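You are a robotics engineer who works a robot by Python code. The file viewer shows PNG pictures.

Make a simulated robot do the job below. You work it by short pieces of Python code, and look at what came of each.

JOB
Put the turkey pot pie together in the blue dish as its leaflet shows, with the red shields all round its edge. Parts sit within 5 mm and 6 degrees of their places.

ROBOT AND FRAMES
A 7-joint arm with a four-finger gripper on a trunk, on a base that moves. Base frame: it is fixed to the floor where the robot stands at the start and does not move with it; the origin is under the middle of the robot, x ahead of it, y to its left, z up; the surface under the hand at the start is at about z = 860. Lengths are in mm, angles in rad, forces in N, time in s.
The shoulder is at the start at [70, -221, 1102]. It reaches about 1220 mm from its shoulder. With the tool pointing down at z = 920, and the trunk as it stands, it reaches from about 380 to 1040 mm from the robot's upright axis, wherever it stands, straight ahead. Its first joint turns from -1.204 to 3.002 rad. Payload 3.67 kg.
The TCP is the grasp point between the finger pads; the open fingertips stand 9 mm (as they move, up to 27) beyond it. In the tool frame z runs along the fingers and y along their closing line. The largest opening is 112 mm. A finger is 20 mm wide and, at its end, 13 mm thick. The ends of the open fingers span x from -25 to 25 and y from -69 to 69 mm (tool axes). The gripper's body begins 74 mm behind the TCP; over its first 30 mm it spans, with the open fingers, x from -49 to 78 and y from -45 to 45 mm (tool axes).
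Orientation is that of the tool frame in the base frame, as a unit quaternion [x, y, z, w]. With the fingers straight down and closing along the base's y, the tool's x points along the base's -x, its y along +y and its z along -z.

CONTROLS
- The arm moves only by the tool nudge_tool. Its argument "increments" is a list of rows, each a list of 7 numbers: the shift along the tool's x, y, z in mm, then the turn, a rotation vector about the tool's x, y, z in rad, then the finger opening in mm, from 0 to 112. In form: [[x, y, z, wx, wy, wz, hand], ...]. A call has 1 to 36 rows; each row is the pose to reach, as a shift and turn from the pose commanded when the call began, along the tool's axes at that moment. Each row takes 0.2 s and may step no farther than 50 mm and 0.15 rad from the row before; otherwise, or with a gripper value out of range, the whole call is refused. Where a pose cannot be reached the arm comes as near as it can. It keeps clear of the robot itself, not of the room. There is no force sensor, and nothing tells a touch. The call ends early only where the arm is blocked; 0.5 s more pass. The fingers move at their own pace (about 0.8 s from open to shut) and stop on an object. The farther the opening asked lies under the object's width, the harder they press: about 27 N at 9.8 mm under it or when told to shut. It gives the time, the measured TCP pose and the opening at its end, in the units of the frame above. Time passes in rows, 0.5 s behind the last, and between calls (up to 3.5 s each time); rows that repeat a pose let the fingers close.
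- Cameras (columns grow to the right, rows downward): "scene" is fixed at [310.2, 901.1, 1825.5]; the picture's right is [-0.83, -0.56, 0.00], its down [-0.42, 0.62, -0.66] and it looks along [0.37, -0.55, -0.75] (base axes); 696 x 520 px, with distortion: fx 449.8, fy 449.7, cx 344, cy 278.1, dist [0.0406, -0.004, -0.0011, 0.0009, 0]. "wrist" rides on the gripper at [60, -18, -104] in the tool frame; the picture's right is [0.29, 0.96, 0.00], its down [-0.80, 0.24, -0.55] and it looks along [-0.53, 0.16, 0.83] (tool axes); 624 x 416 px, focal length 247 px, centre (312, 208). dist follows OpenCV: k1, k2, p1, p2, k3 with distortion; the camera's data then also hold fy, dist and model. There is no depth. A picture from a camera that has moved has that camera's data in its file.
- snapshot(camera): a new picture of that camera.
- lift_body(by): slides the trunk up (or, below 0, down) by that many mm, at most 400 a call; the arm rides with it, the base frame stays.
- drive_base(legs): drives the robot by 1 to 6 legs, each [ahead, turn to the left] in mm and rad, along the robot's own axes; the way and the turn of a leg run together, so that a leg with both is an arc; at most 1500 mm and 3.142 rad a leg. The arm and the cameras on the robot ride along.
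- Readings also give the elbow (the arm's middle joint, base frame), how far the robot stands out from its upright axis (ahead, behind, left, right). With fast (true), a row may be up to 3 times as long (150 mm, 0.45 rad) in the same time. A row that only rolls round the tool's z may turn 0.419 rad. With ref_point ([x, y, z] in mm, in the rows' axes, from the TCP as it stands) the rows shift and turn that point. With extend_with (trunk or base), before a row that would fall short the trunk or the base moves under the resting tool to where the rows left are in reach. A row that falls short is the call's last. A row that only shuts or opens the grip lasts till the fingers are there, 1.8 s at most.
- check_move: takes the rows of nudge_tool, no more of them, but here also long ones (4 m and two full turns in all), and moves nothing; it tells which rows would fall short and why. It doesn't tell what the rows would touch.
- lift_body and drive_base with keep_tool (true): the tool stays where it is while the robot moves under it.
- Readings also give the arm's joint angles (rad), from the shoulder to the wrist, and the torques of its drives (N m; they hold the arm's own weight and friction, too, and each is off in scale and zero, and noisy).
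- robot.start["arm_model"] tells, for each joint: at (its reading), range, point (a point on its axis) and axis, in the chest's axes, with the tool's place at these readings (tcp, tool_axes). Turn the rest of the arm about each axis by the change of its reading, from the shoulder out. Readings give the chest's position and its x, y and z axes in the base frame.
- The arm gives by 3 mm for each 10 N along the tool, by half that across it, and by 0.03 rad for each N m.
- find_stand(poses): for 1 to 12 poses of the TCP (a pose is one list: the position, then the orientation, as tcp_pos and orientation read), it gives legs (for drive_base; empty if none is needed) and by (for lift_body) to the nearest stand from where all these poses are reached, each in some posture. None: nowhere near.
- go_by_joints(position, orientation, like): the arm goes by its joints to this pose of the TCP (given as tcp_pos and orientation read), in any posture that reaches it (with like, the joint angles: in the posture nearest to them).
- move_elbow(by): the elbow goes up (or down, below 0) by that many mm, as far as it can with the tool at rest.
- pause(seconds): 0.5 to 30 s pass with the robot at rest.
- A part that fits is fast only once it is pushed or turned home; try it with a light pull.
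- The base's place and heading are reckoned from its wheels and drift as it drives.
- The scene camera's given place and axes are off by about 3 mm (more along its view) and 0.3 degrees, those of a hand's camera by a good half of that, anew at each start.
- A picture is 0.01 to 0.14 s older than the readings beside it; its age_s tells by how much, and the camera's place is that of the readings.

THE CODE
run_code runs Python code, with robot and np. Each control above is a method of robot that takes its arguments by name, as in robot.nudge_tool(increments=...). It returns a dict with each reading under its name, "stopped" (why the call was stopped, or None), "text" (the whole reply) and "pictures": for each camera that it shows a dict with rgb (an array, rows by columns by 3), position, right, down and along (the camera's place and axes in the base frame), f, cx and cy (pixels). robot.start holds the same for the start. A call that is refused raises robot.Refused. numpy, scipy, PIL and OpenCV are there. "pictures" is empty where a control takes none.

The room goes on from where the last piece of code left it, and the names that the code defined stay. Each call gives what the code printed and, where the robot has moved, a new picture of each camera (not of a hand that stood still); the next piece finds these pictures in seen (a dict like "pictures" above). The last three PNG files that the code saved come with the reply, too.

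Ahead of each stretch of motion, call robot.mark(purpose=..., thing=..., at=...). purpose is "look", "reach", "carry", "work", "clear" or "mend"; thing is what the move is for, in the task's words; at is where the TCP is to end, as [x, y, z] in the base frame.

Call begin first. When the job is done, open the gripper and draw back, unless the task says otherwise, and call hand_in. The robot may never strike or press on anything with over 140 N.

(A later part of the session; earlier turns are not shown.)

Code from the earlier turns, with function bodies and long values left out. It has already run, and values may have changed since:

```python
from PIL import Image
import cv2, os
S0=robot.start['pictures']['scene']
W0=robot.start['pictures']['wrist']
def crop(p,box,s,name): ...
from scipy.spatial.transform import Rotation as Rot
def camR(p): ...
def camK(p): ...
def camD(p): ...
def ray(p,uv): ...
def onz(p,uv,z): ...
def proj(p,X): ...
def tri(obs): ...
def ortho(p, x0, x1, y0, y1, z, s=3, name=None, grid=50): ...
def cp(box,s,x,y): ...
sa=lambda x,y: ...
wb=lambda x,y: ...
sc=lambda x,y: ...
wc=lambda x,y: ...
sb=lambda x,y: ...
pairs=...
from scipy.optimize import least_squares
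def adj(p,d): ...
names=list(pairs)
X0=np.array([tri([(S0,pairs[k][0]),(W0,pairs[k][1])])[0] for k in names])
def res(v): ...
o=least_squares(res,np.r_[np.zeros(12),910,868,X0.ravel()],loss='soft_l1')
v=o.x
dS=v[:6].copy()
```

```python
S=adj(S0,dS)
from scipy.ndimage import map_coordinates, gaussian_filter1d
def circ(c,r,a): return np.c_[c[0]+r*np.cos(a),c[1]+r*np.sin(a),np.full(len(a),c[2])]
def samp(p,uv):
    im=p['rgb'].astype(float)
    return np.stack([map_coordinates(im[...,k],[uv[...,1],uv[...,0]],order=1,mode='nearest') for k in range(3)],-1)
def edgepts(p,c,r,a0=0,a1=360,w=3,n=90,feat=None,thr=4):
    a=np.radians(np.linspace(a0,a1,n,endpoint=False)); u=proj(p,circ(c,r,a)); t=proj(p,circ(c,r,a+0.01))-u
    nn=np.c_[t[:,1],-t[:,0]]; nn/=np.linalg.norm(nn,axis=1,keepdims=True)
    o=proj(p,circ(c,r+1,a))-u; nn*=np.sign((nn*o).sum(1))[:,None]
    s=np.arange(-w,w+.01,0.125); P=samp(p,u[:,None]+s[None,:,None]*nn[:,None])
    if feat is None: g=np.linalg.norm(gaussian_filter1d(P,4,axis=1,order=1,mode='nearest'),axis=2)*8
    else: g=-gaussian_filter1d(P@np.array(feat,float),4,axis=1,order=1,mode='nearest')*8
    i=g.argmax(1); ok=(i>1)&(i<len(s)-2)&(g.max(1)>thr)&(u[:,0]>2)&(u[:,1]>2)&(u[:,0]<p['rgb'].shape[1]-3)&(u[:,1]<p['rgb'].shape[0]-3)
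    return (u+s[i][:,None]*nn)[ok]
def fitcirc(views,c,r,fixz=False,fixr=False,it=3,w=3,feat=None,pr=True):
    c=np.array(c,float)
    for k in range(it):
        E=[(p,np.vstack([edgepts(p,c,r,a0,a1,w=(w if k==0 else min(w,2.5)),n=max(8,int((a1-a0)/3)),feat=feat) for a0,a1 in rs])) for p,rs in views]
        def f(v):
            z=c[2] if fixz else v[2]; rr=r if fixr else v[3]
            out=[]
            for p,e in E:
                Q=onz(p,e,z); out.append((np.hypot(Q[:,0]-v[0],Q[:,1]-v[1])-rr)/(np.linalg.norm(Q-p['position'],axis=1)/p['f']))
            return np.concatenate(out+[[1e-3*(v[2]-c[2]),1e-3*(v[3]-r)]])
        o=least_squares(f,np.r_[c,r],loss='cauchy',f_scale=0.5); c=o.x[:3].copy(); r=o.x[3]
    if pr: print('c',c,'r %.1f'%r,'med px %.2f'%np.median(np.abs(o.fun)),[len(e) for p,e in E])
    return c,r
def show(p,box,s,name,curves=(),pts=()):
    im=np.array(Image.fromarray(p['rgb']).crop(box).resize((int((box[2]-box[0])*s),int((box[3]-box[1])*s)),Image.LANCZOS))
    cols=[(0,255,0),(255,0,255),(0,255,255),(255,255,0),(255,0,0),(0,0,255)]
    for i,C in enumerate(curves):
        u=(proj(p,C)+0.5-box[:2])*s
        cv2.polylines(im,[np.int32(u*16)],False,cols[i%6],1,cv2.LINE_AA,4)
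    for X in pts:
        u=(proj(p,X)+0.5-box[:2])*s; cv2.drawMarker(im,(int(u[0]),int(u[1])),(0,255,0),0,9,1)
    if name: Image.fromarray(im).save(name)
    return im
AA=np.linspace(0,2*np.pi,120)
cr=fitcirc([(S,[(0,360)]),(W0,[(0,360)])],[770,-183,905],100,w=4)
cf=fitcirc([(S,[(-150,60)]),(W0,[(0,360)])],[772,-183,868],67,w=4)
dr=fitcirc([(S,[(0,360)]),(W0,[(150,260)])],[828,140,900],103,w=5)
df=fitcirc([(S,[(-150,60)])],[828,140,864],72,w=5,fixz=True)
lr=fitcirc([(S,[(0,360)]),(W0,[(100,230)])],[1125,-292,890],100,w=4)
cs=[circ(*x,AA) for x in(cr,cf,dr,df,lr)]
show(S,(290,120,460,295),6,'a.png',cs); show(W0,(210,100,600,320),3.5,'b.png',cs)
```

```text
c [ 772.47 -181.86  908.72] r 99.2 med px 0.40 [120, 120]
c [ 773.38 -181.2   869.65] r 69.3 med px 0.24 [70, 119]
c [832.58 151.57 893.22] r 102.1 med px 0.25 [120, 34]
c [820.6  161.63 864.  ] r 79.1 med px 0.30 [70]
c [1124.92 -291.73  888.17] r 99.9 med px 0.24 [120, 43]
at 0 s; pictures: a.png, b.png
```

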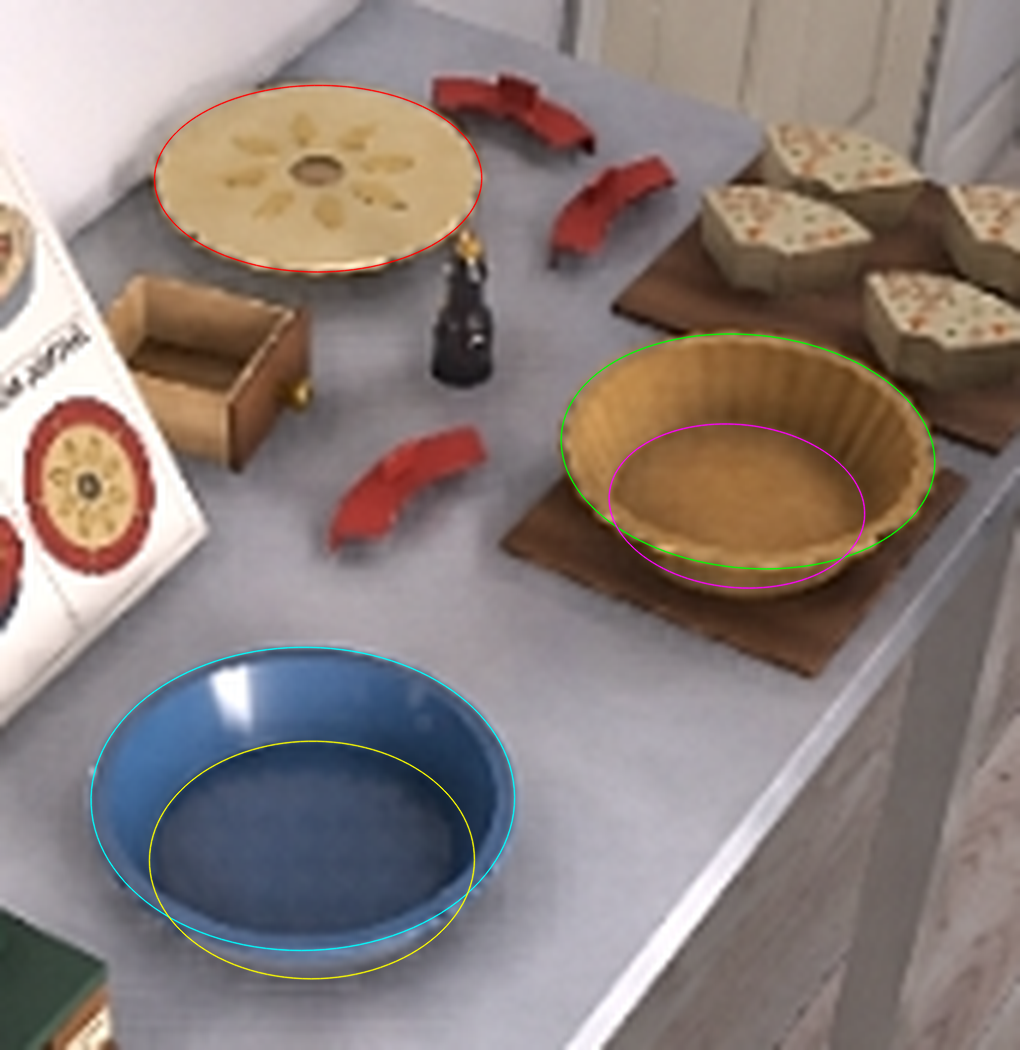

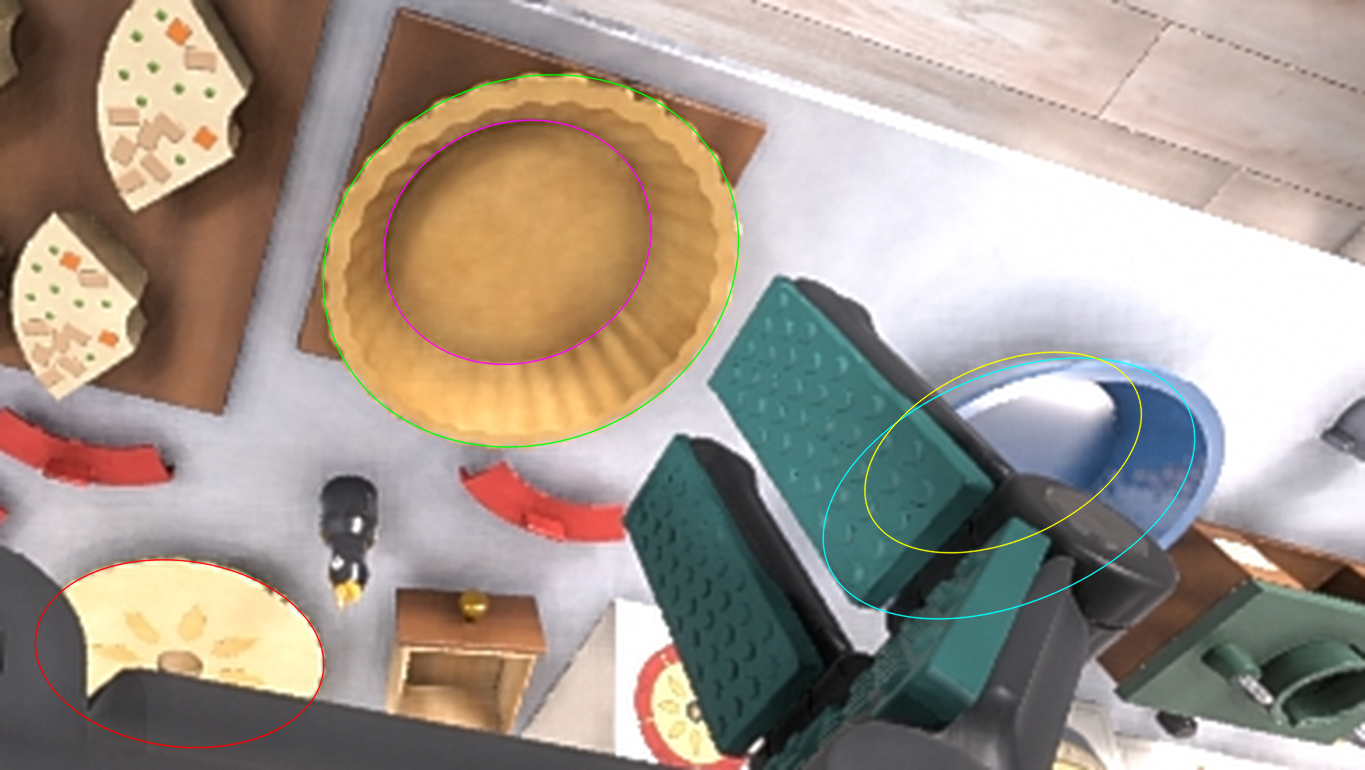

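```python
dr=fitcirc([(S,[(0,360)]),(W0,[(60,190)])],[827,161,904],101,w=3)
df=fitcirc([(S,[(-120,30)])],[827,161,864],74,w=3,fixz=True)
ci=fitcirc([(S,[(0,360)]),(W0,[(0,360)])],[772,-182,910],90,w=2)
cs=[circ(*x,AA) for x in(dr,df,ci)]
show(S,(290,120,460,295),6,'a.png',cs); show(W0,(210,100,600,320),3.5,'b.png',cs)
AM=robot.start['arm_model']
def fk(q,chest=(0,0,1101.7),yaw=0):
    R=np.eye(3);t=np.zeros(3);P=[];A=[]
    for i in range(7):
        p=np.array(AM['point'][i]);a=np.array(AM['axis'][i]);a=a/np.linalg.norm(a)
        P.append(R@p+t);A.append(R@a)
        Ri=Rot.from_rotvec(a*(q[i]-AM['at'][i])).as_matrix()
        t=R@(p-Ri@p)+t;R=R@Ri
    C=Rot.from_euler('z',yaw).as_matrix()
    T=np.array(AM['tool_axes']).T
    return C@(R@np.array(AM['tcp'])+t)+chest,C@R@T,np.array(P)@C.T+chest,np.array(A)@C.T
def Rt(yaw=0,tx=0,ty=0):
    # tool down, yaw about base z (deg), then tilts about the tool's x and y (deg)
    return (Rot.from_euler('z',yaw,degrees=True)*Rot.from_quat([0,1,0,0])*Rot.from_euler('XY',[tx,ty],degrees=True)).as_matrix()
ST=robot.start
def cur(): return np.array(ST['tcp_pos'],float),Rot.from_quat(ST['orientation']).as_matrix()
def row(p,R,g,base=None):
    p0,R0=base or cur()
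    return [float(x) for x in np.r_[R0.T@(np.array(p)-p0),Rot.from_matrix(R0.T@R).as_rotvec(),g]]
print(robot.check_move(increments=[row([772,-290,960],Rt(0,-22),50)]))
```

```text
c [827.05 159.64 903.08] r 101.1 med px 0.18 [120, 41]
c [836.81 156.11 864.  ] r 63.6 med px 0.40 [50]
c [ 772.8  -181.42  911.39] r 88.9 med px 0.48 [119, 120]
{'stopped': None, 'text': 'every row is in reach', 'every row is in reach': '', 'pictures': {}}
at 0 s; pictures: scene, wrist, a.png, b.png
```

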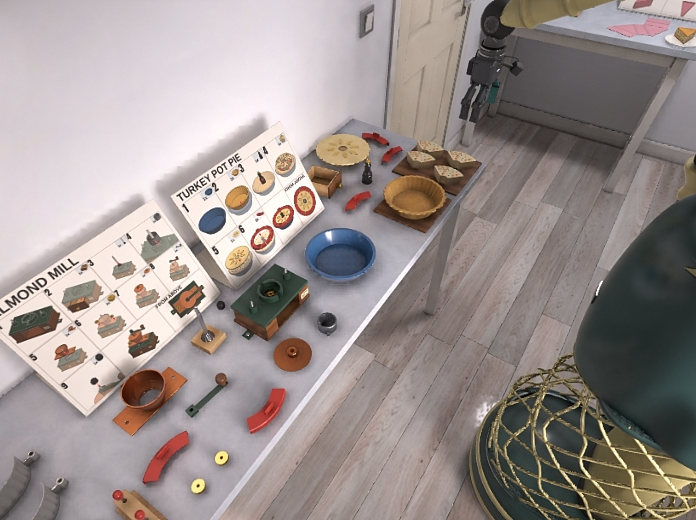

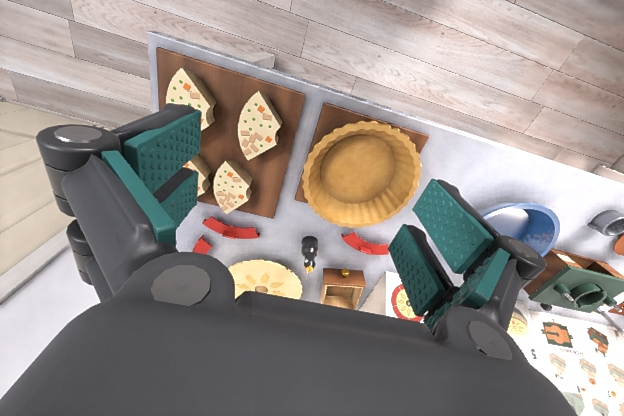

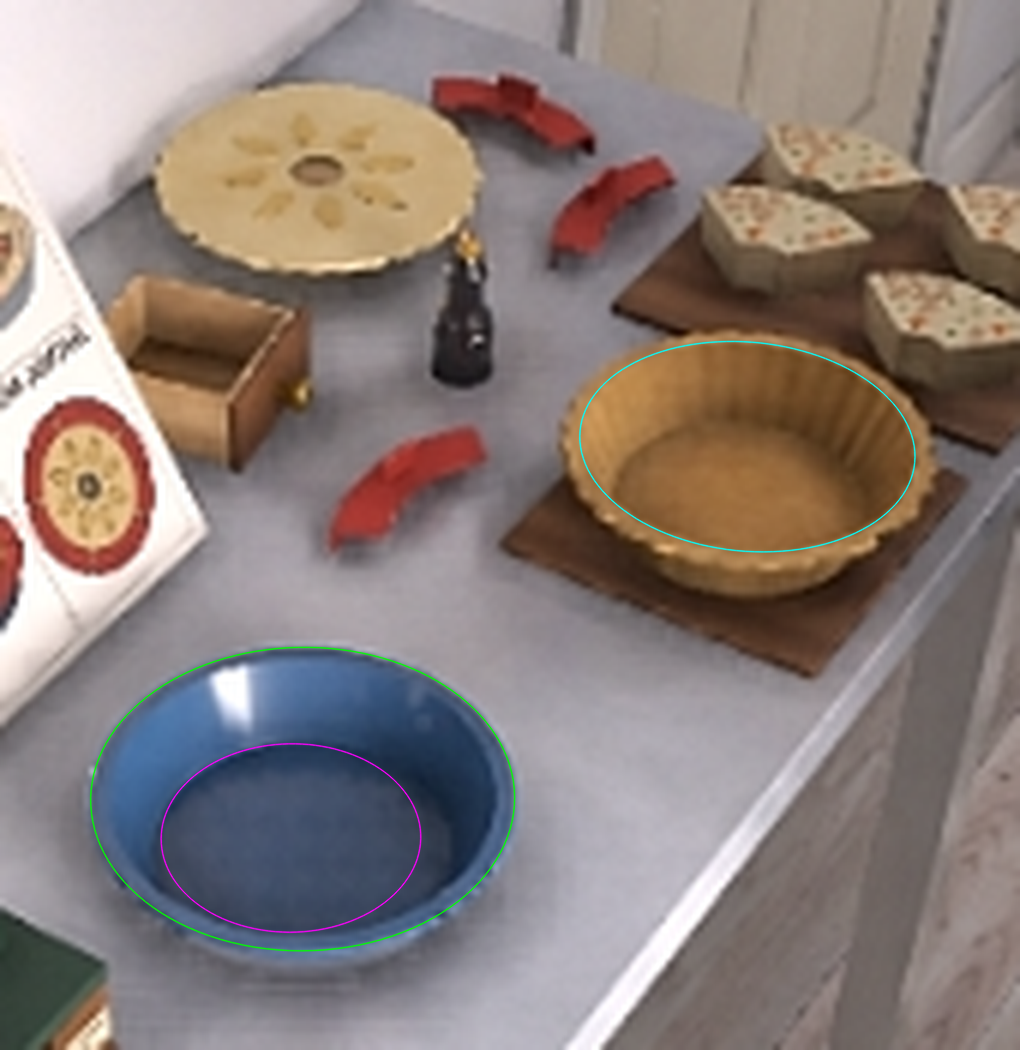

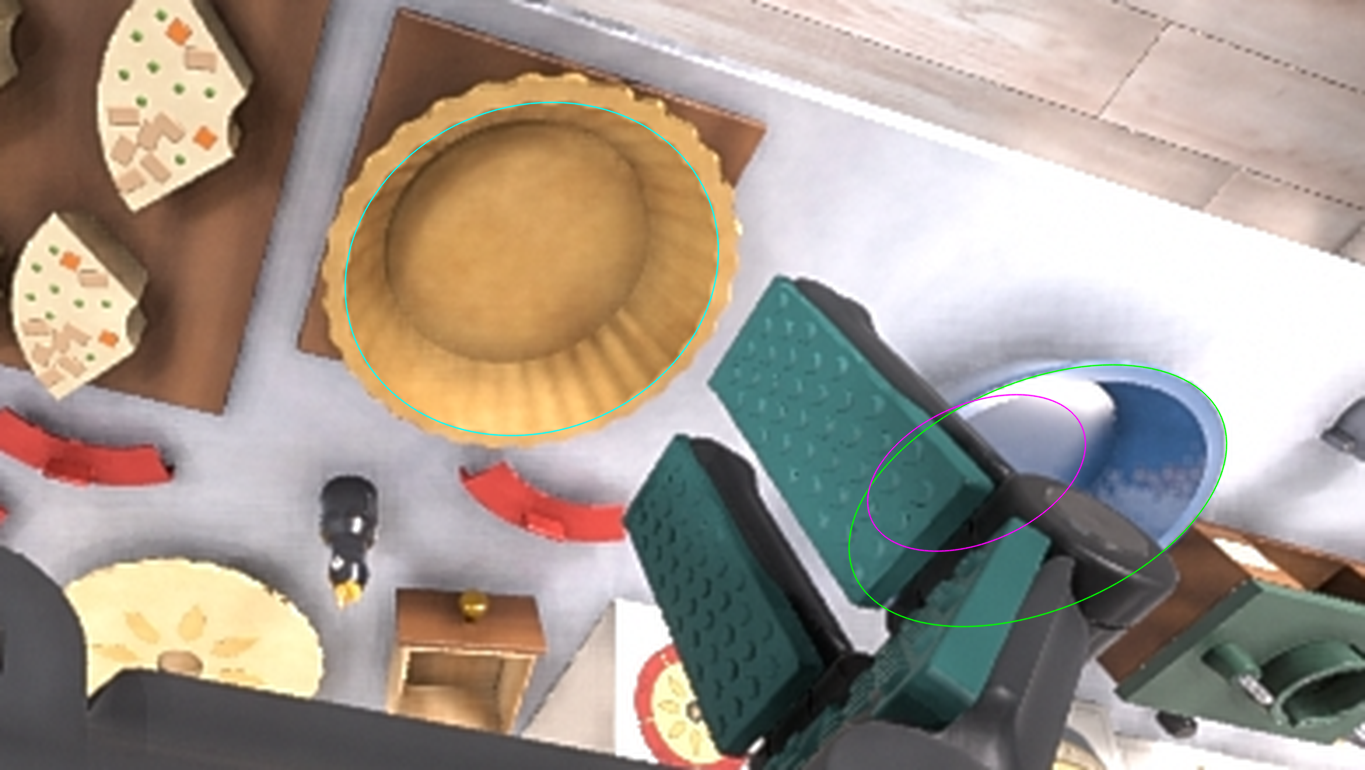

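```python
def toolcam(p,pose):
    t,R=pose; q=dict(p); q['position']=R.T@(np.array(p['position'])-t)
    for k in('right','down','along'): q[k]=R.T@np.array(p[k])
    return q
WT=toolcam(W0,cur()); print({k:np.round(v,4).tolist() for k,v in WT.items() if k in('position','right','down','along')})
def onplane(p,uv,n,d):
    r=ray(p,uv); o=np.array(p['position']); n=np.array(n,float)
    X=o+r*((d-o@n)/(r@n))[:,None]; return X[0] if np.ndim(uv)==1 else X
f=lambda x,y:cp((210,100),3.5,x,y)
for n,uv in dict(a=f(778,277),b=f(708,383),c=f(680,435),d=f(623,522),e=f(860,600),g=f(975,490)).items(): print(n,onplane(WT,uv,[0,1,0],56))
for n,uv in dict(a=wb(357,395),b=wb(350,690),c=wb(338,820),d=wb(328,1050)).items(): print(n,onplane(WT,uv,[0,1,0],-56))
crop(S0,(450,0,535,130),8,'a.png'); crop(W0,(20,90,250,340),4,'b.png')
for k,x in zip(names,v[14:].reshape(-1,3)): pass
ortho(W0,670,930,-520,-300,897.6,4.5,'c.png',20)
```

```text
{'position': [59.0534, -18.0184, -105.4184], 'right': [0.2894, 0.9572, -0.0006], 'down': [-0.7987, 0.2412, -0.5512], 'along': [-0.5275, 0.16, 0.8344]}
a [22.73 56.    6.4 ]
b [ 3.15 56.    7.05]
c [-6.59 56.    5.93]
d [-26.73  56.     6.38]
e [  5.36  56.   -39.3 ]
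g [ 23.19  56.   -40.67]
a [ 23.42 -56.     3.4 ]
b [  3.55 -56.     4.87]
c [ -5.86 -56.     3.91]
d [-25.83 -56.     4.31]
at 0 s; pictures: a.png, b.png, c.png
```

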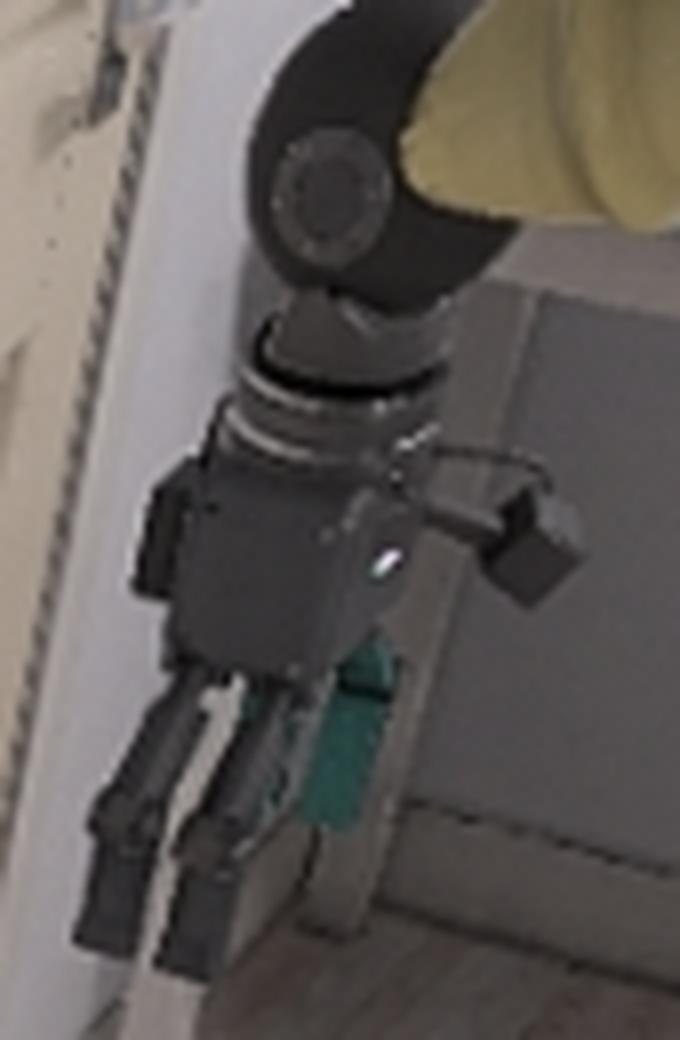

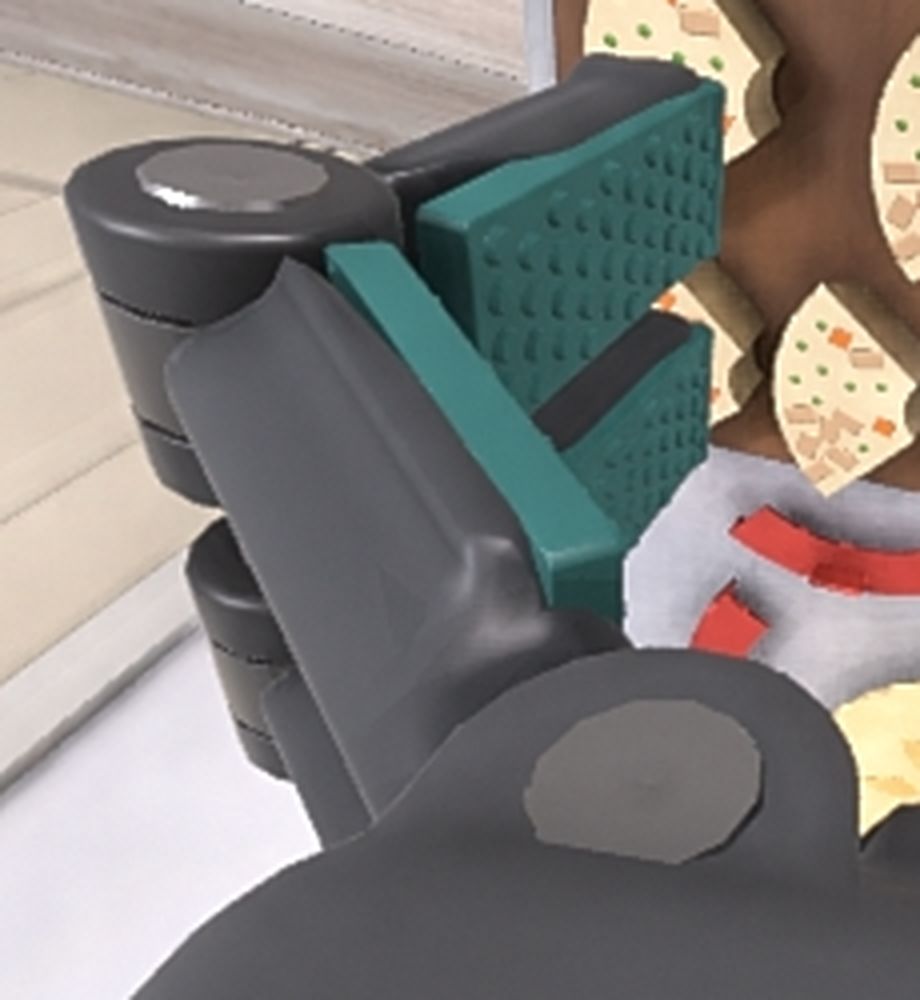

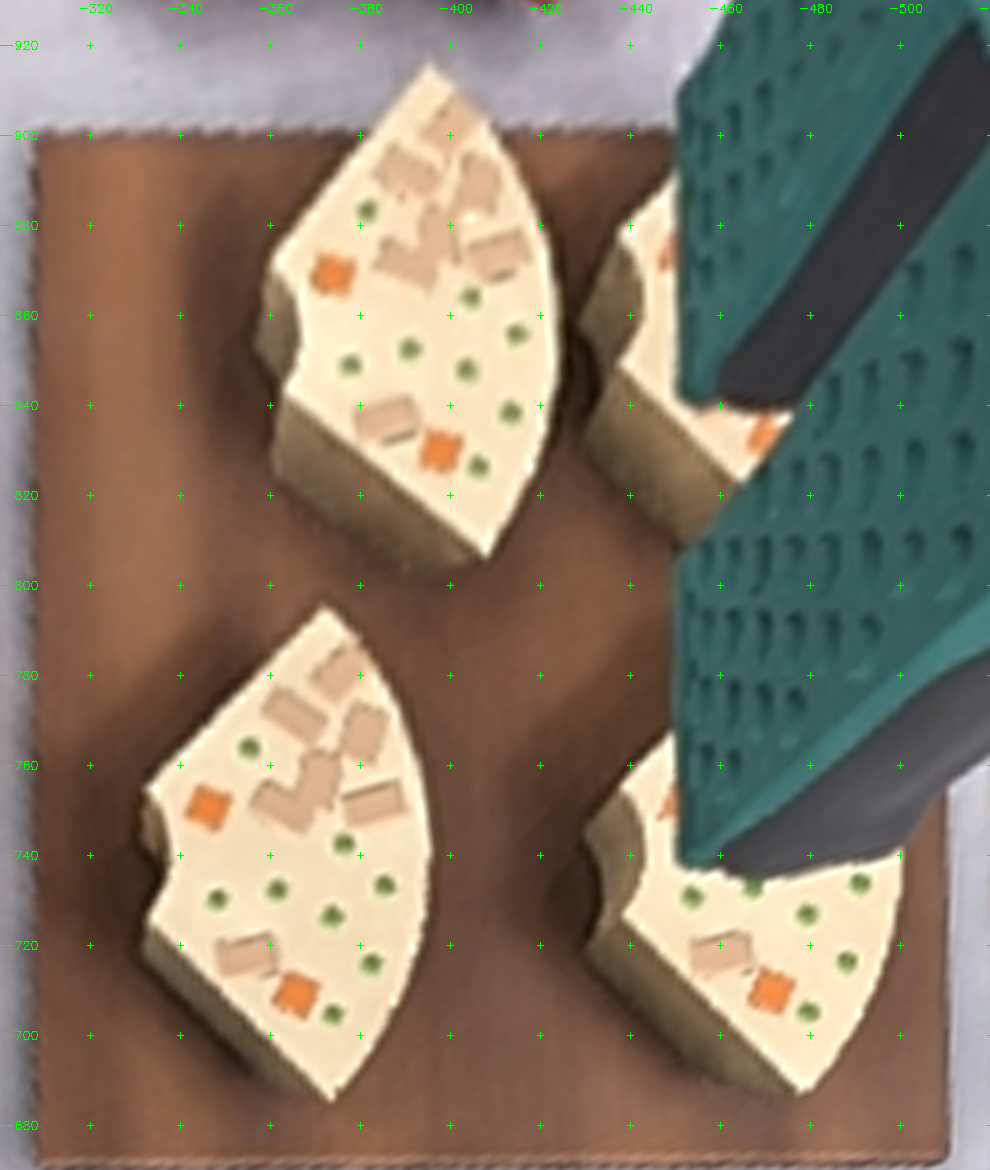

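```python
from scipy.spatial.transform import Slerp
LOG=[]; PICS=[]
GAP=112.
def plan(wps,v=42,w=0.13,blend=35,vend=6,acc=14,base=None,g0=None):
    # wps: (pos,R,gap[,vmax on the leg to it]); rounded corners, eased speed
    p0,R0=base or cur(); g0=GAP if g0 is None else g0
    P=[p0]+[np.array(x[0],float) for x in wps]; Rs=[R0]+[x[1] for x in wps]; G=[g0]+[x[2] for x in wps]
    V=[x[3] if len(x)>3 else v for x in wps]
    n=len(wps); sl=Slerp(np.arange(n+1),Rot.from_matrix(Rs)); P=np.array(P)
    L=[max(np.linalg.norm(P[i+1]-P[i]),Rot.from_matrix(Rs[i].T@Rs[i+1]).magnitude()*v/w,1e-3) for i in range(n)]
    cs=np.r_[0,np.cumsum(L)]; s=np.linspace(0,cs[-1],max(50,int(cs[-1]*2))); u=np.interp(s,cs,np.arange(n+1))
    X=np.stack([np.interp(s,cs,P[:,k]) for k in range(3)],1)
    for i in range(1,n):
        b=min(blend,L[i-1]*0.5,L[i]*0.5); m=np.abs(s-cs[i])<b; t=((s[m]-cs[i]+b)/(2*b))[:,None]
        A=P[i]+(P[i-1]-P[i])*b/L[i-1]; B=P[i]+(P[i+1]-P[i])*b/L[i]
        X[m]=(1-t)**2*A+2*t*(1-t)*P[i]+t*t*B
    vm=np.array(V,float)[np.minimum(u.astype(int),n-1)]; ds=s[1]-s[0]
    vm[0]=min(vm[0],8); vm[-1]=min(vm[-1],vend)
    for i in range(1,len(s)): vm[i]=min(vm[i],np.sqrt(vm[i-1]**2+2*acc*ds))
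    for i in range(len(s)-2,-1,-1): vm[i]=min(vm[i],np.sqrt(vm[i+1]**2+2*acc*ds))
    T=np.r_[0,np.cumsum(ds/((vm[1:]+vm[:-1])/2))]; N=max(1,int(np.ceil(T[-1])))
    ss=np.interp(np.linspace(0,T[-1],N+1)[1:],T,s); uu=np.clip(np.interp(ss,cs,np.arange(n+1)),0,n)
    XX=np.stack([np.interp(ss,s,X[:,k]) for k in range(3)],1); RR=sl(uu).as_matrix(); GG=np.interp(uu,np.arange(n+1),G)
    return [row(XX[i],RR[i],float(np.clip(GG[i],0,112)),(p0,R0)) for i in range(N)]
def rep(r):
    print('t',r['clock'],'tcp',r['tcp_pos'],'gap',r['finger_gap'],'stopped',r['stopped'],'\n q',r['joint angles'],'tq',r['joint torques'],'elbow',r['elbow'],'chest',r['chest position'])
def run(rows,**kw):
    global ST,GAP
    assert len(rows)<=36,len(rows)
    r=robot.nudge_tool(increments=rows,**kw); ST=r; GAP=rows[-1][6]; LOG.append(r); rep(r)
    extra=[l for l in r['text'].split('\n') if l.split(':')[0] not in robot.start]
    if extra: print(extra)
    return r
def go(wps,tail=(),**kw):
    rows=plan(wps,**kw)
    for g in tail: rows.append(rows[-1][:6]+[float(g)])
    r=run(rows); p,R=cur()
    print(' rows',len(rows),'err',p-np.array(wps[-1][0]),'rot err deg',np.degrees(Rot.from_matrix(R@wps[-1][1].T).as_rotvec()))
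    return r
def chk(wps,**kw):
    rows=plan(wps,**kw); print(len(rows),robot.check_move(increments=rows[:36])['text'])
def snap():
    w=robot.snapshot(camera='wrist')['pictures']['wrist']; s=robot.snapshot(camera='scene')['pictures']['scene']
    w=dict(w); w['pose']=cur(); w['gap']=ST['finger_gap']; s=dict(s); PICS.append((w,s)); print('pic',len(PICS)-1)
    return w,adj(s,dS)
def mark(purpose,thing,at): robot.mark(purpose=purpose,thing=thing,at=[float(x) for x in at])
W0=dict(W0); W0['pose']=cur(); W0['gap']=111.8; PICS.append((W0,S0))
CR=np.array([772.8,-181.5,911.5]); ez=np.array([0,0,1.])
Rc=Rt(0,-25); er=np.array([0,-1.,0]); nrm=er*0.906-ez*0.423
gc=CR+89*er+4*nrm+Rc[:,2]*(17-26)
pre=gc-Rc[:,2]*55
print(gc,pre)
mark('reach','bottom crust',gc)
go([(pre,Rc,45)])
W,Sx=snap()
```

```text
[ 772.8  -277.93  917.96] [ 772.8  -301.17  967.81]
t 2.2 tcp [770.8, -303.1, 969.0] gap 45.3 stopped None 
 q [2.491, 0.389, 0.042, 1.669, 0.119, -0.887, -0.272] tq [39.91, -10.39, 3.99, -12.35, 0.62, -0.27, 0.15] elbow [393.1, -417.6, 1462.1] chest [0.2, -0.9, 1101.7]
["joints allow a turn about the tool's z of: [4.014, -3.491]"]
 rows 8 err [-2.   -1.93  1.19] rot err deg [-0.18  0.14 -0.09]
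pic 1
at 2 s; pictures: scene, wrist
```

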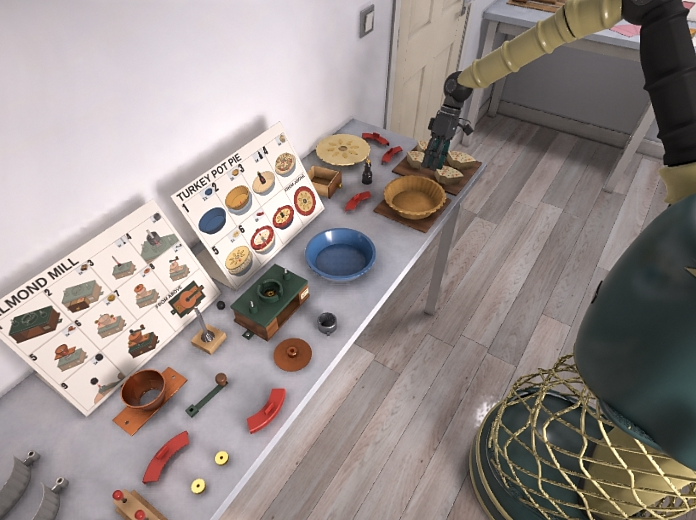

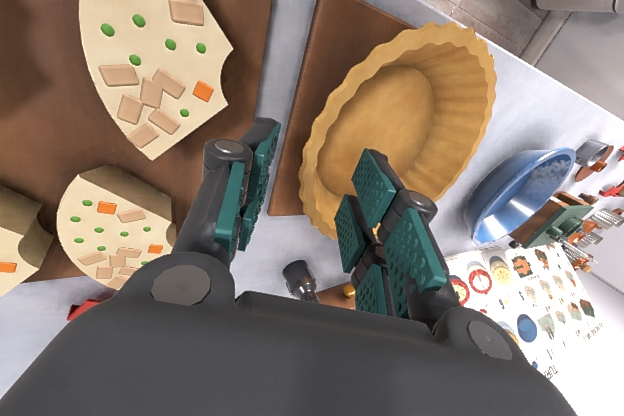

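```python
W1=W
WT=toolcam(W,cur()); print({k:np.round(v,4).tolist() for k,v in WT.items() if k in('position','right','down','along')})
r=robot.snapshot(camera='wrist'); print(r['text'], r['pictures']['wrist']['position'], W['position'])
cs=[circ(CR,100,AA),circ(CR,89,AA),circ([773,-181.5,869.6],69,AA),circ(*dr,AA)]
show(W,(230,0,600,290),3.5,'a.png',cs)
crop(W,(200,100,440,300),5,'b.png')
crop(W,(430,130,624,400),5,'c.png')
```

```text
{'position': [59.0156, -17.5106, -103.1383], 'right': [0.2861, 0.9581, 0.0003], 'down': [-0.7967, 0.238, -0.5557], 'along': [-0.5325, 0.1588, 0.8314]}
taken [ 711.9 -362.2 1055.4] [ 711.9 -362.2 1055.4]
at 2 s; pictures: a.png, b.png, c.png
```

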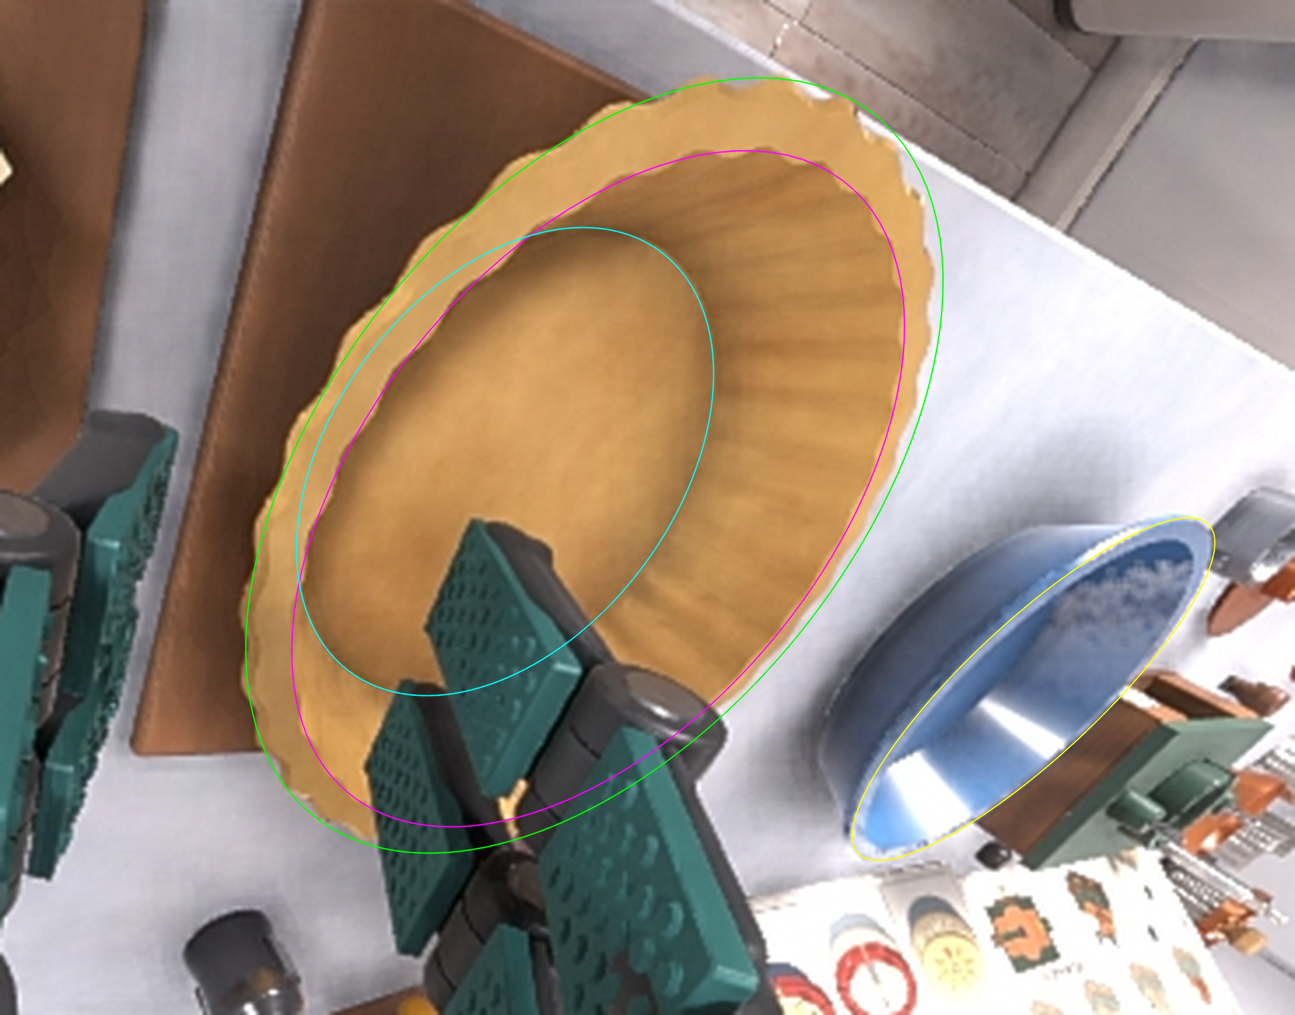

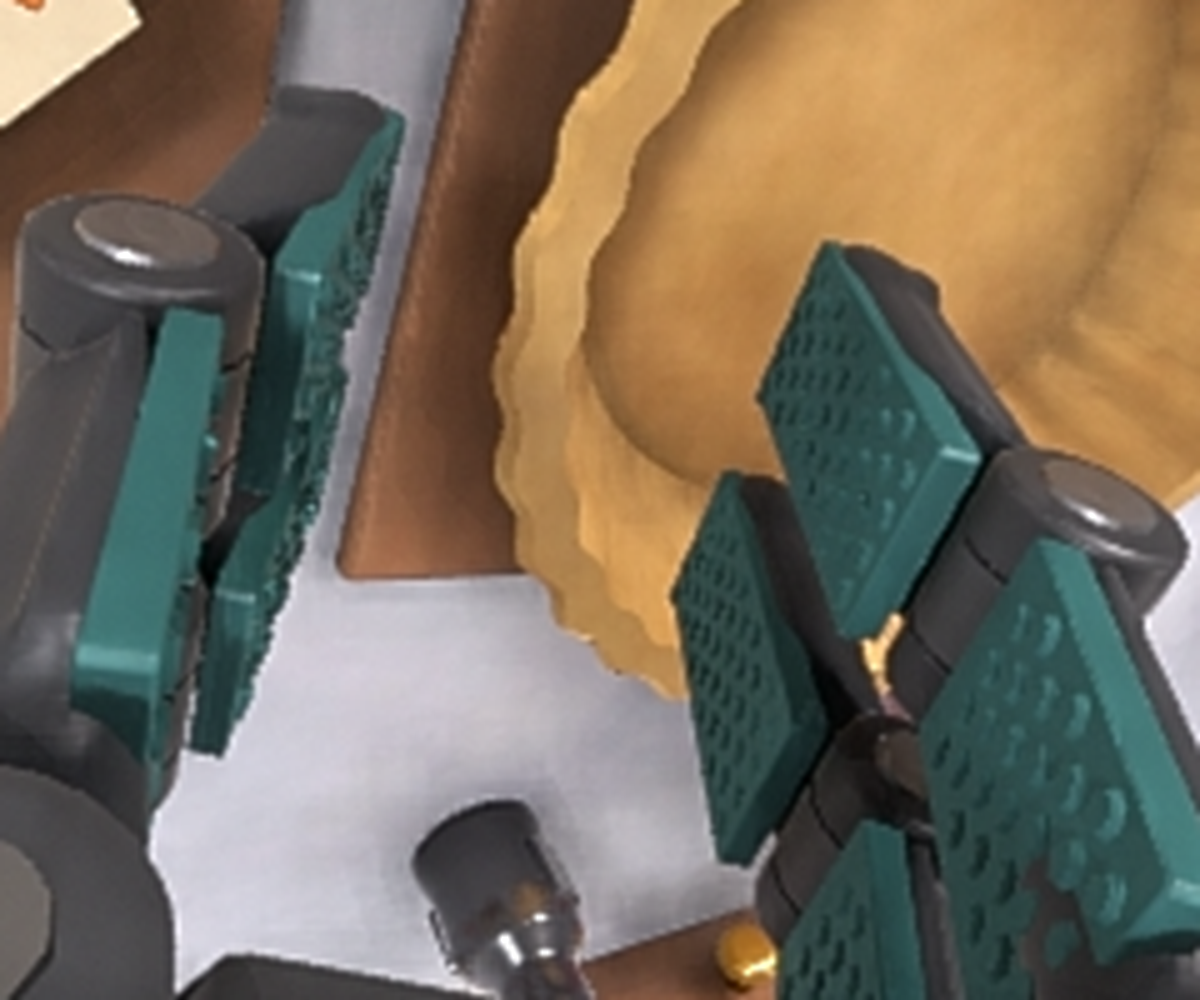

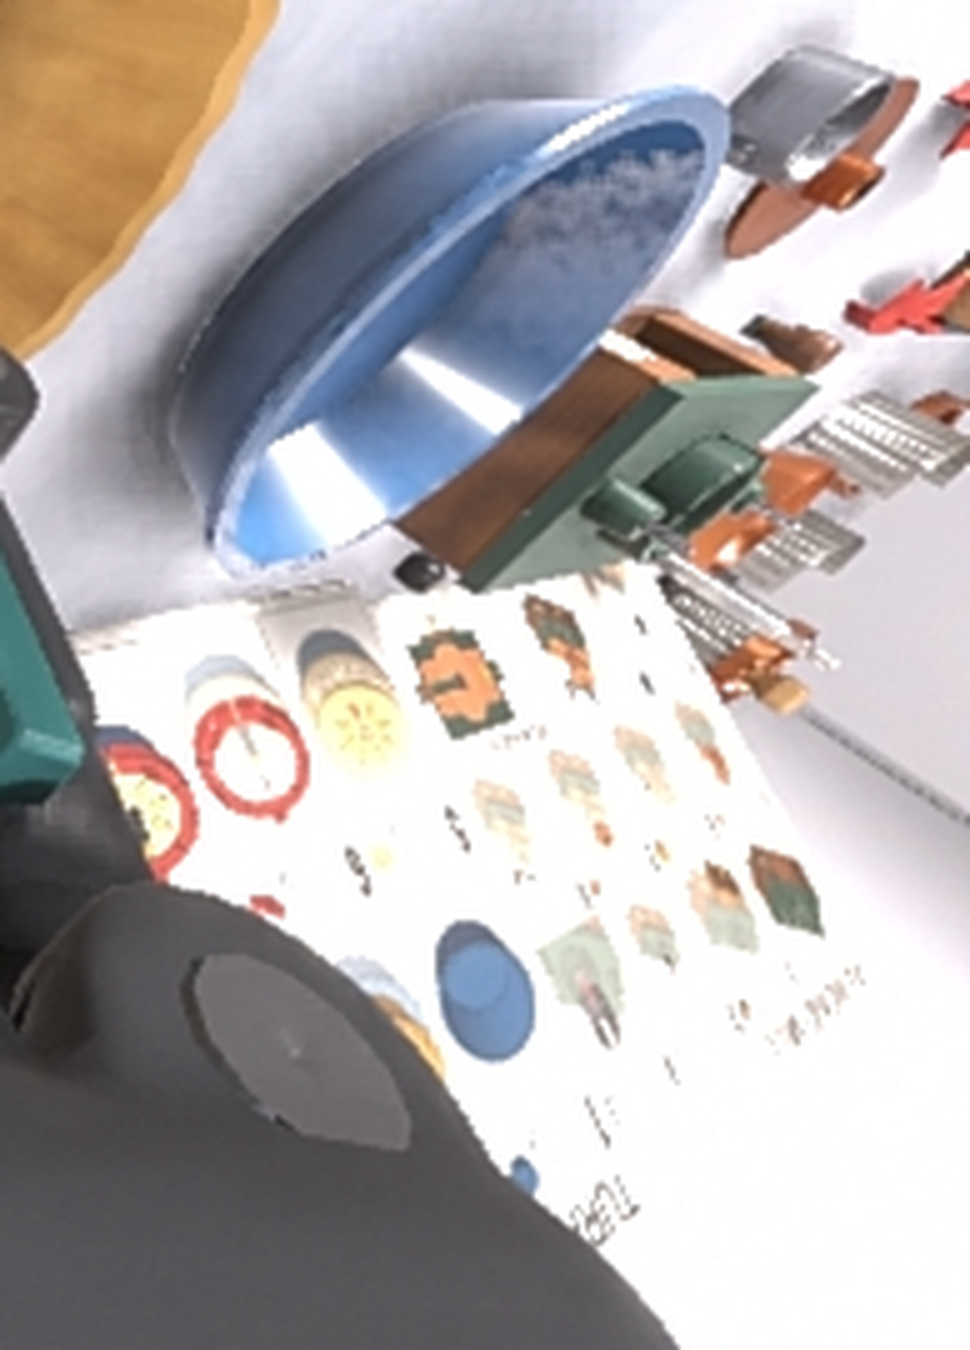

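```python
WN=dict(W0); WN['position']=np.array([59.6,-17.9,-104.0]); 
r_=np.array([0.2875,0.9578,0]); a_=np.array([-0.5295,0.1589,0.8333]); WN['right']=r_; WN['along']=a_; WN['down']=np.cross(a_,r_)
def wn(p): q=dict(WN); q['rgb']=p['rgb']; return q
def campose(p):
    R=camR(p).T@camR(WN); return np.array(p['position'])-R@WN['position'],R
f=lambda x,y:cp((200,100),5,x,y)
for n,uv in dict(a=f(826,243),b=f(757,398),c=f(724,474),d=f(671,597)).items(): print(n,onplane(WN,uv,[0,1,0],22.6))
print(onplane(WN,f(403,120),[1,0,0],24.5),onplane(WN,f(826,243),[1,0,0],24.5))
for w,s in PICS:
    t,R=campose(w); print(t,w['pose'][0],np.degrees(Rot.from_matrix(R@w['pose'][1].T).as_rotvec()))
t,R,_,_=fk(ST['joint angles'],ST['chest position']); print(t,np.degrees(Rot.from_matrix(R@Rc.T).as_rotvec()),np.degrees(Rot.from_matrix(campose(W)[1]@Rc.T).as_rotvec()))
cr=fitcirc([(W0,[(0,360)]),(W1,[(100,360)]),(S,[(0,360)])],[772.8,-181.5,911.5],89,w=3)
dr=fitcirc([(S,[(0,360)]),(W0,[(60,190)]),(W1,[(-30,200)])],[827,160,904],101,w=2)
```

```text
a [23.16 22.6  24.38]
b [ 3.42 22.6  25.09]
c [-7.33 22.6  25.17]
d [-26.54  22.6   25.16]
[ 24.5  -23.49  18.24] [24.5  21.11 19.65]
[ 670.4 -297.9 1179.5] [ 670.1 -297.9 1178.2] [-0.    0.11  0.12]
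[ 771.76 -302.49  968.57] [ 770.8 -303.1  969. ] [ 0.04 -0.14 -0.16]
[ 772.09 -301.88  969.3 ] [-0.14  0.06 -0.06] [-0.14 -0.   -0.24]
c [ 773.22 -181.27  911.13] r 89.0 med px 0.62 [120, 83, 118]
c [827.46 159.65 902.68] r 101.3 med px 0.33 [120, 40, 76]
at 2 s; pictures: none, as the robot has not moved
```

```python
def rmean(Rs,w=None): return Rot.from_matrix(np.array(Rs)).mean(w).as_matrix()
def meas(r):
    t=[np.array(r['tcp_pos'],float)];R=[Rot.from_quat(r['orientation']).as_matrix()]
    if 'wrist' in r.get('pictures',{}):
        a,b=campose(r['pictures']['wrist']); t.append(a);R.append(b)
    return np.mean(t,0),rmean(R)
m=meas(ST); EST=(0.5*m[0]+0.5*(pre+np.array([0.15,0,0.6])),rmean([m[1],Rc]))
def cur(): return EST[0].copy(),EST[1].copy()
HIST=[]
def run(rows,K=0.4,**kw):
    global ST,GAP,EST
    assert len(rows)<=36,len(rows)
    r=robot.nudge_tool(increments=rows,**kw); ST=r; GAP=rows[-1][6]; LOG.append(r); rep(r)
    p0,R0=EST; l=np.array(rows[-1]); pc=p0+R0@l[:3]; Rc_=R0@Rot.from_rotvec(l[3:6]).as_matrix(); m=meas(r)
    cp_=campose(r['pictures']['wrist']) if 'wrist' in r['pictures'] else m
    HIST.append((pc,Rc_,np.array(r['tcp_pos']),cp_))
    print(' meas-cmd',m[0]-pc,'(cam',cp_[0]-pc,') rot',np.degrees(Rot.from_matrix(m[1]@Rc_.T).as_rotvec()))
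    if r['stopped']: K=1
    EST=(pc+K*(m[0]-pc),rmean([Rc_,m[1]],[1-K+1e-9,K]))
    extra=[l for l in r['text'].split('\n') if l.split(':')[0] not in robot.start and not l.startswith('joints allow')]
    if extra: print(extra)
    return r
def go(wps,tail=(),K=0.4,**kw):
    rows=plan(wps,**kw)
    for g in tail: rows.append(rows[-1][:6]+[float(g)])
    print('rows',len(rows)); return run(rows,K=K)
CR=np.array([773.1,-181.3,911.3])
gc=CR+89*er+5*nrm+Rc[:,2]*(18-26.5)
mark('reach','bottom crust',gc)
go([(gc,Rc,34,25)],tail=[0],K=0.2)
W,Sx=snap()
crop(W,(200,60,500,300),4,'b.png')
```

```text
rows 5
t 4.0 tcp [772.5, -279.4, 918.3] gap 15.1 stopped None 
 q [2.416, 0.389, 0.079, 1.688, 0.129, -0.803, -0.288] tq [39.58, -9.35, 3.15, -11.46, 0.19, -0.19, 0.2] elbow [416.9, -413.6, 1436.9] chest [0.1, -1.2, 1101.7]
 meas-cmd [-0.6  -0.98  1.41] (cam [-0.6  -0.98  1.41] ) rot [ 0.43 -0.07  0.34]
pic 2
at 4 s; pictures: scene, wrist, b.png
```

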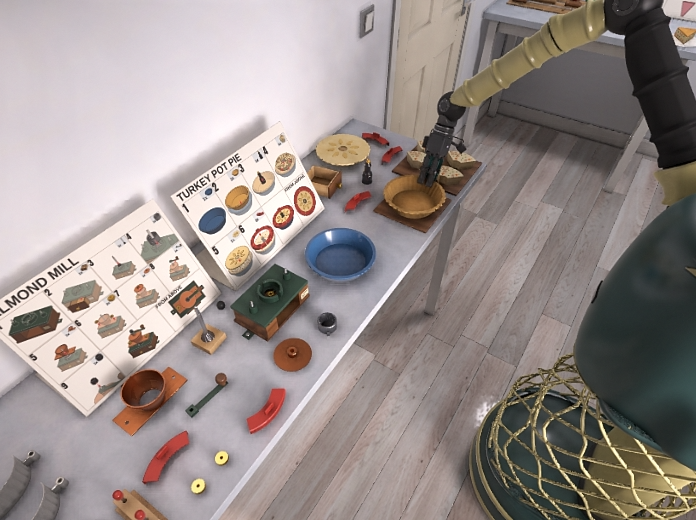

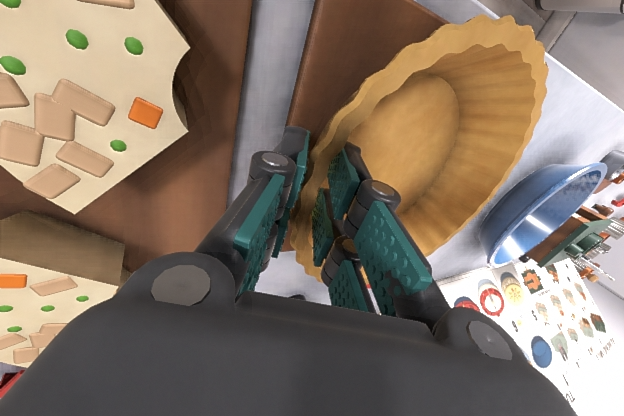

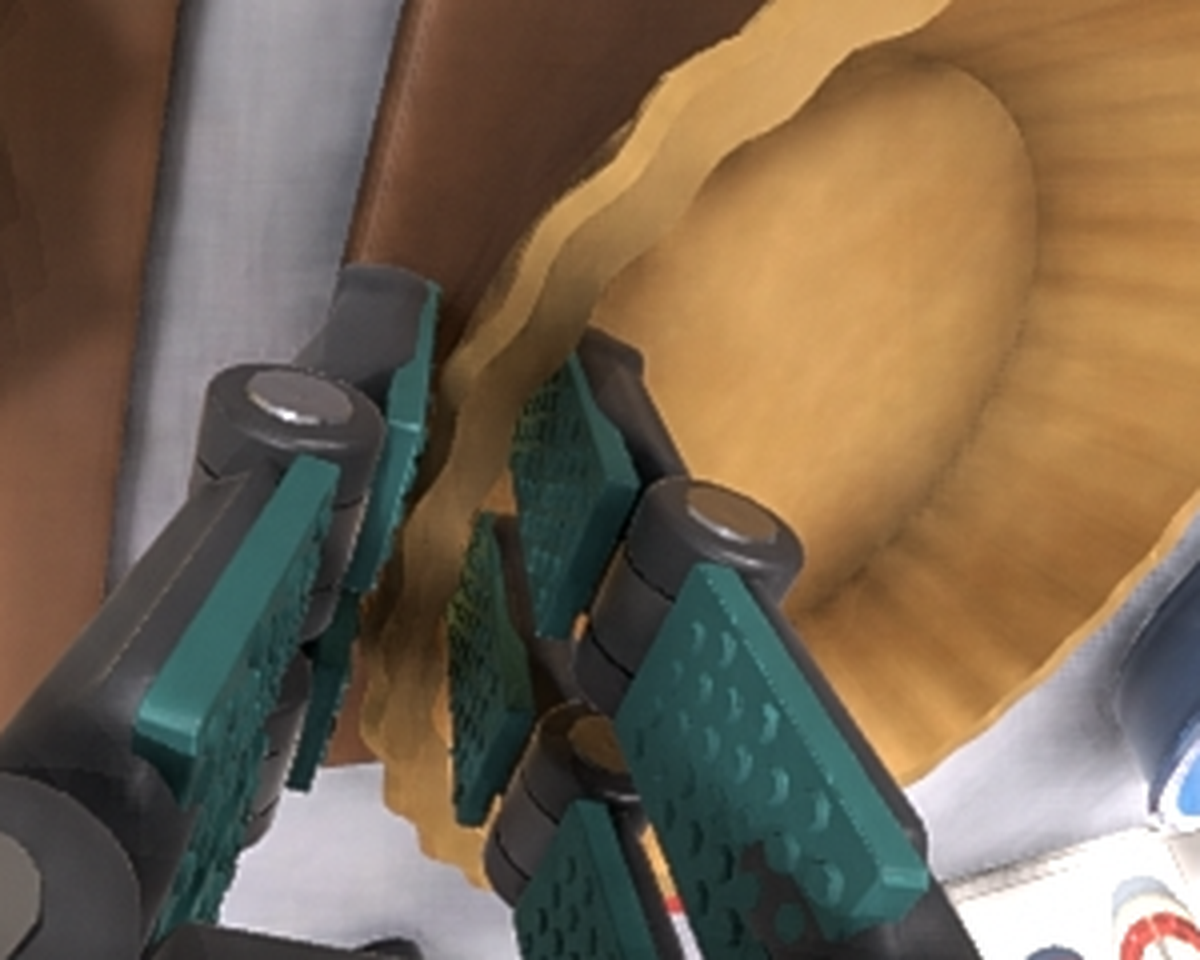

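```python
W2=W; P2=campose(W2)
def run(rows,K=0.4,**kw):
    global ST,GAP,EST,W,Sx
    assert len(rows)<=36,len(rows)
    r=robot.nudge_tool(increments=rows,**kw); ST=r; GAP=rows[-1][6]; LOG.append(r); rep(r)
    p0,R0=EST; l=np.array(rows[-1]); pc=p0+R0@l[:3]; Rc_=R0@Rot.from_rotvec(l[3:6]).as_matrix()
    W,Sx=snap(); r['pictures']={'wrist':W}; m=meas(r); cp_=campose(W)
    HIST.append((pc,Rc_,np.array(r['tcp_pos']),cp_))
    print(' meas-cmd',m[0]-pc,'(cam',cp_[0]-pc,') rot',np.degrees(Rot.from_matrix(m[1]@Rc_.T).as_rotvec()))
    if r['stopped']: K=1
    EST=(pc+K*(m[0]-pc),rmean([Rc_,m[1]],[1-K+1e-9,K])); W['pose']=m
    extra=[l for l in r['text'].split('\n') if l.split(':')[0] not in robot.start and not l.startswith('joints allow')]
    if extra: print(extra)
    return r
DISH=np.array([827.3,159.7,903.])
mark('carry','bottom crust',gc+(DISH-CR)*[1,1,0]+[0,0,15])
go([(gc+[0,8,62],Rc,0,22)],K=0.2,acc=8)
def carried(X,Pa,Pb): return (np.array(X)-Pa[0])@Pa[1]@Pb[1].T+Pb[0]
cs=[carried(c,P2,campose(W)) for c in(circ(CR,100,AA),circ(CR,89,AA),circ([773,-181.5,869.6],69,AA))]
show(W,(260,0,600,290),3,'a.png',cs); show(Sx,(340,110,480,240),6,'b.png',cs)
```

```text
rows 5
t 5.3 tcp [773.7, -271.7, 979.3] gap 12.9 stopped None 
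 q [2.498, 0.354, 0.07, 1.677, 0.129, -0.881, -0.239] tq [40.04, -9.11, 4.35, -13.33, 0.95, -0.38, 0.16] elbow [395.6, -399.8, 1469.4] chest [0.3, -0.8, 1101.7]
pic 3
 meas-cmd [ 0.16 -0.64  0.46] (cam [-0.29 -0.01  0.51] ) rot [-0.36  0.18  0.28]
at 5 s; pictures: scene, wrist, a.png, b.png
```

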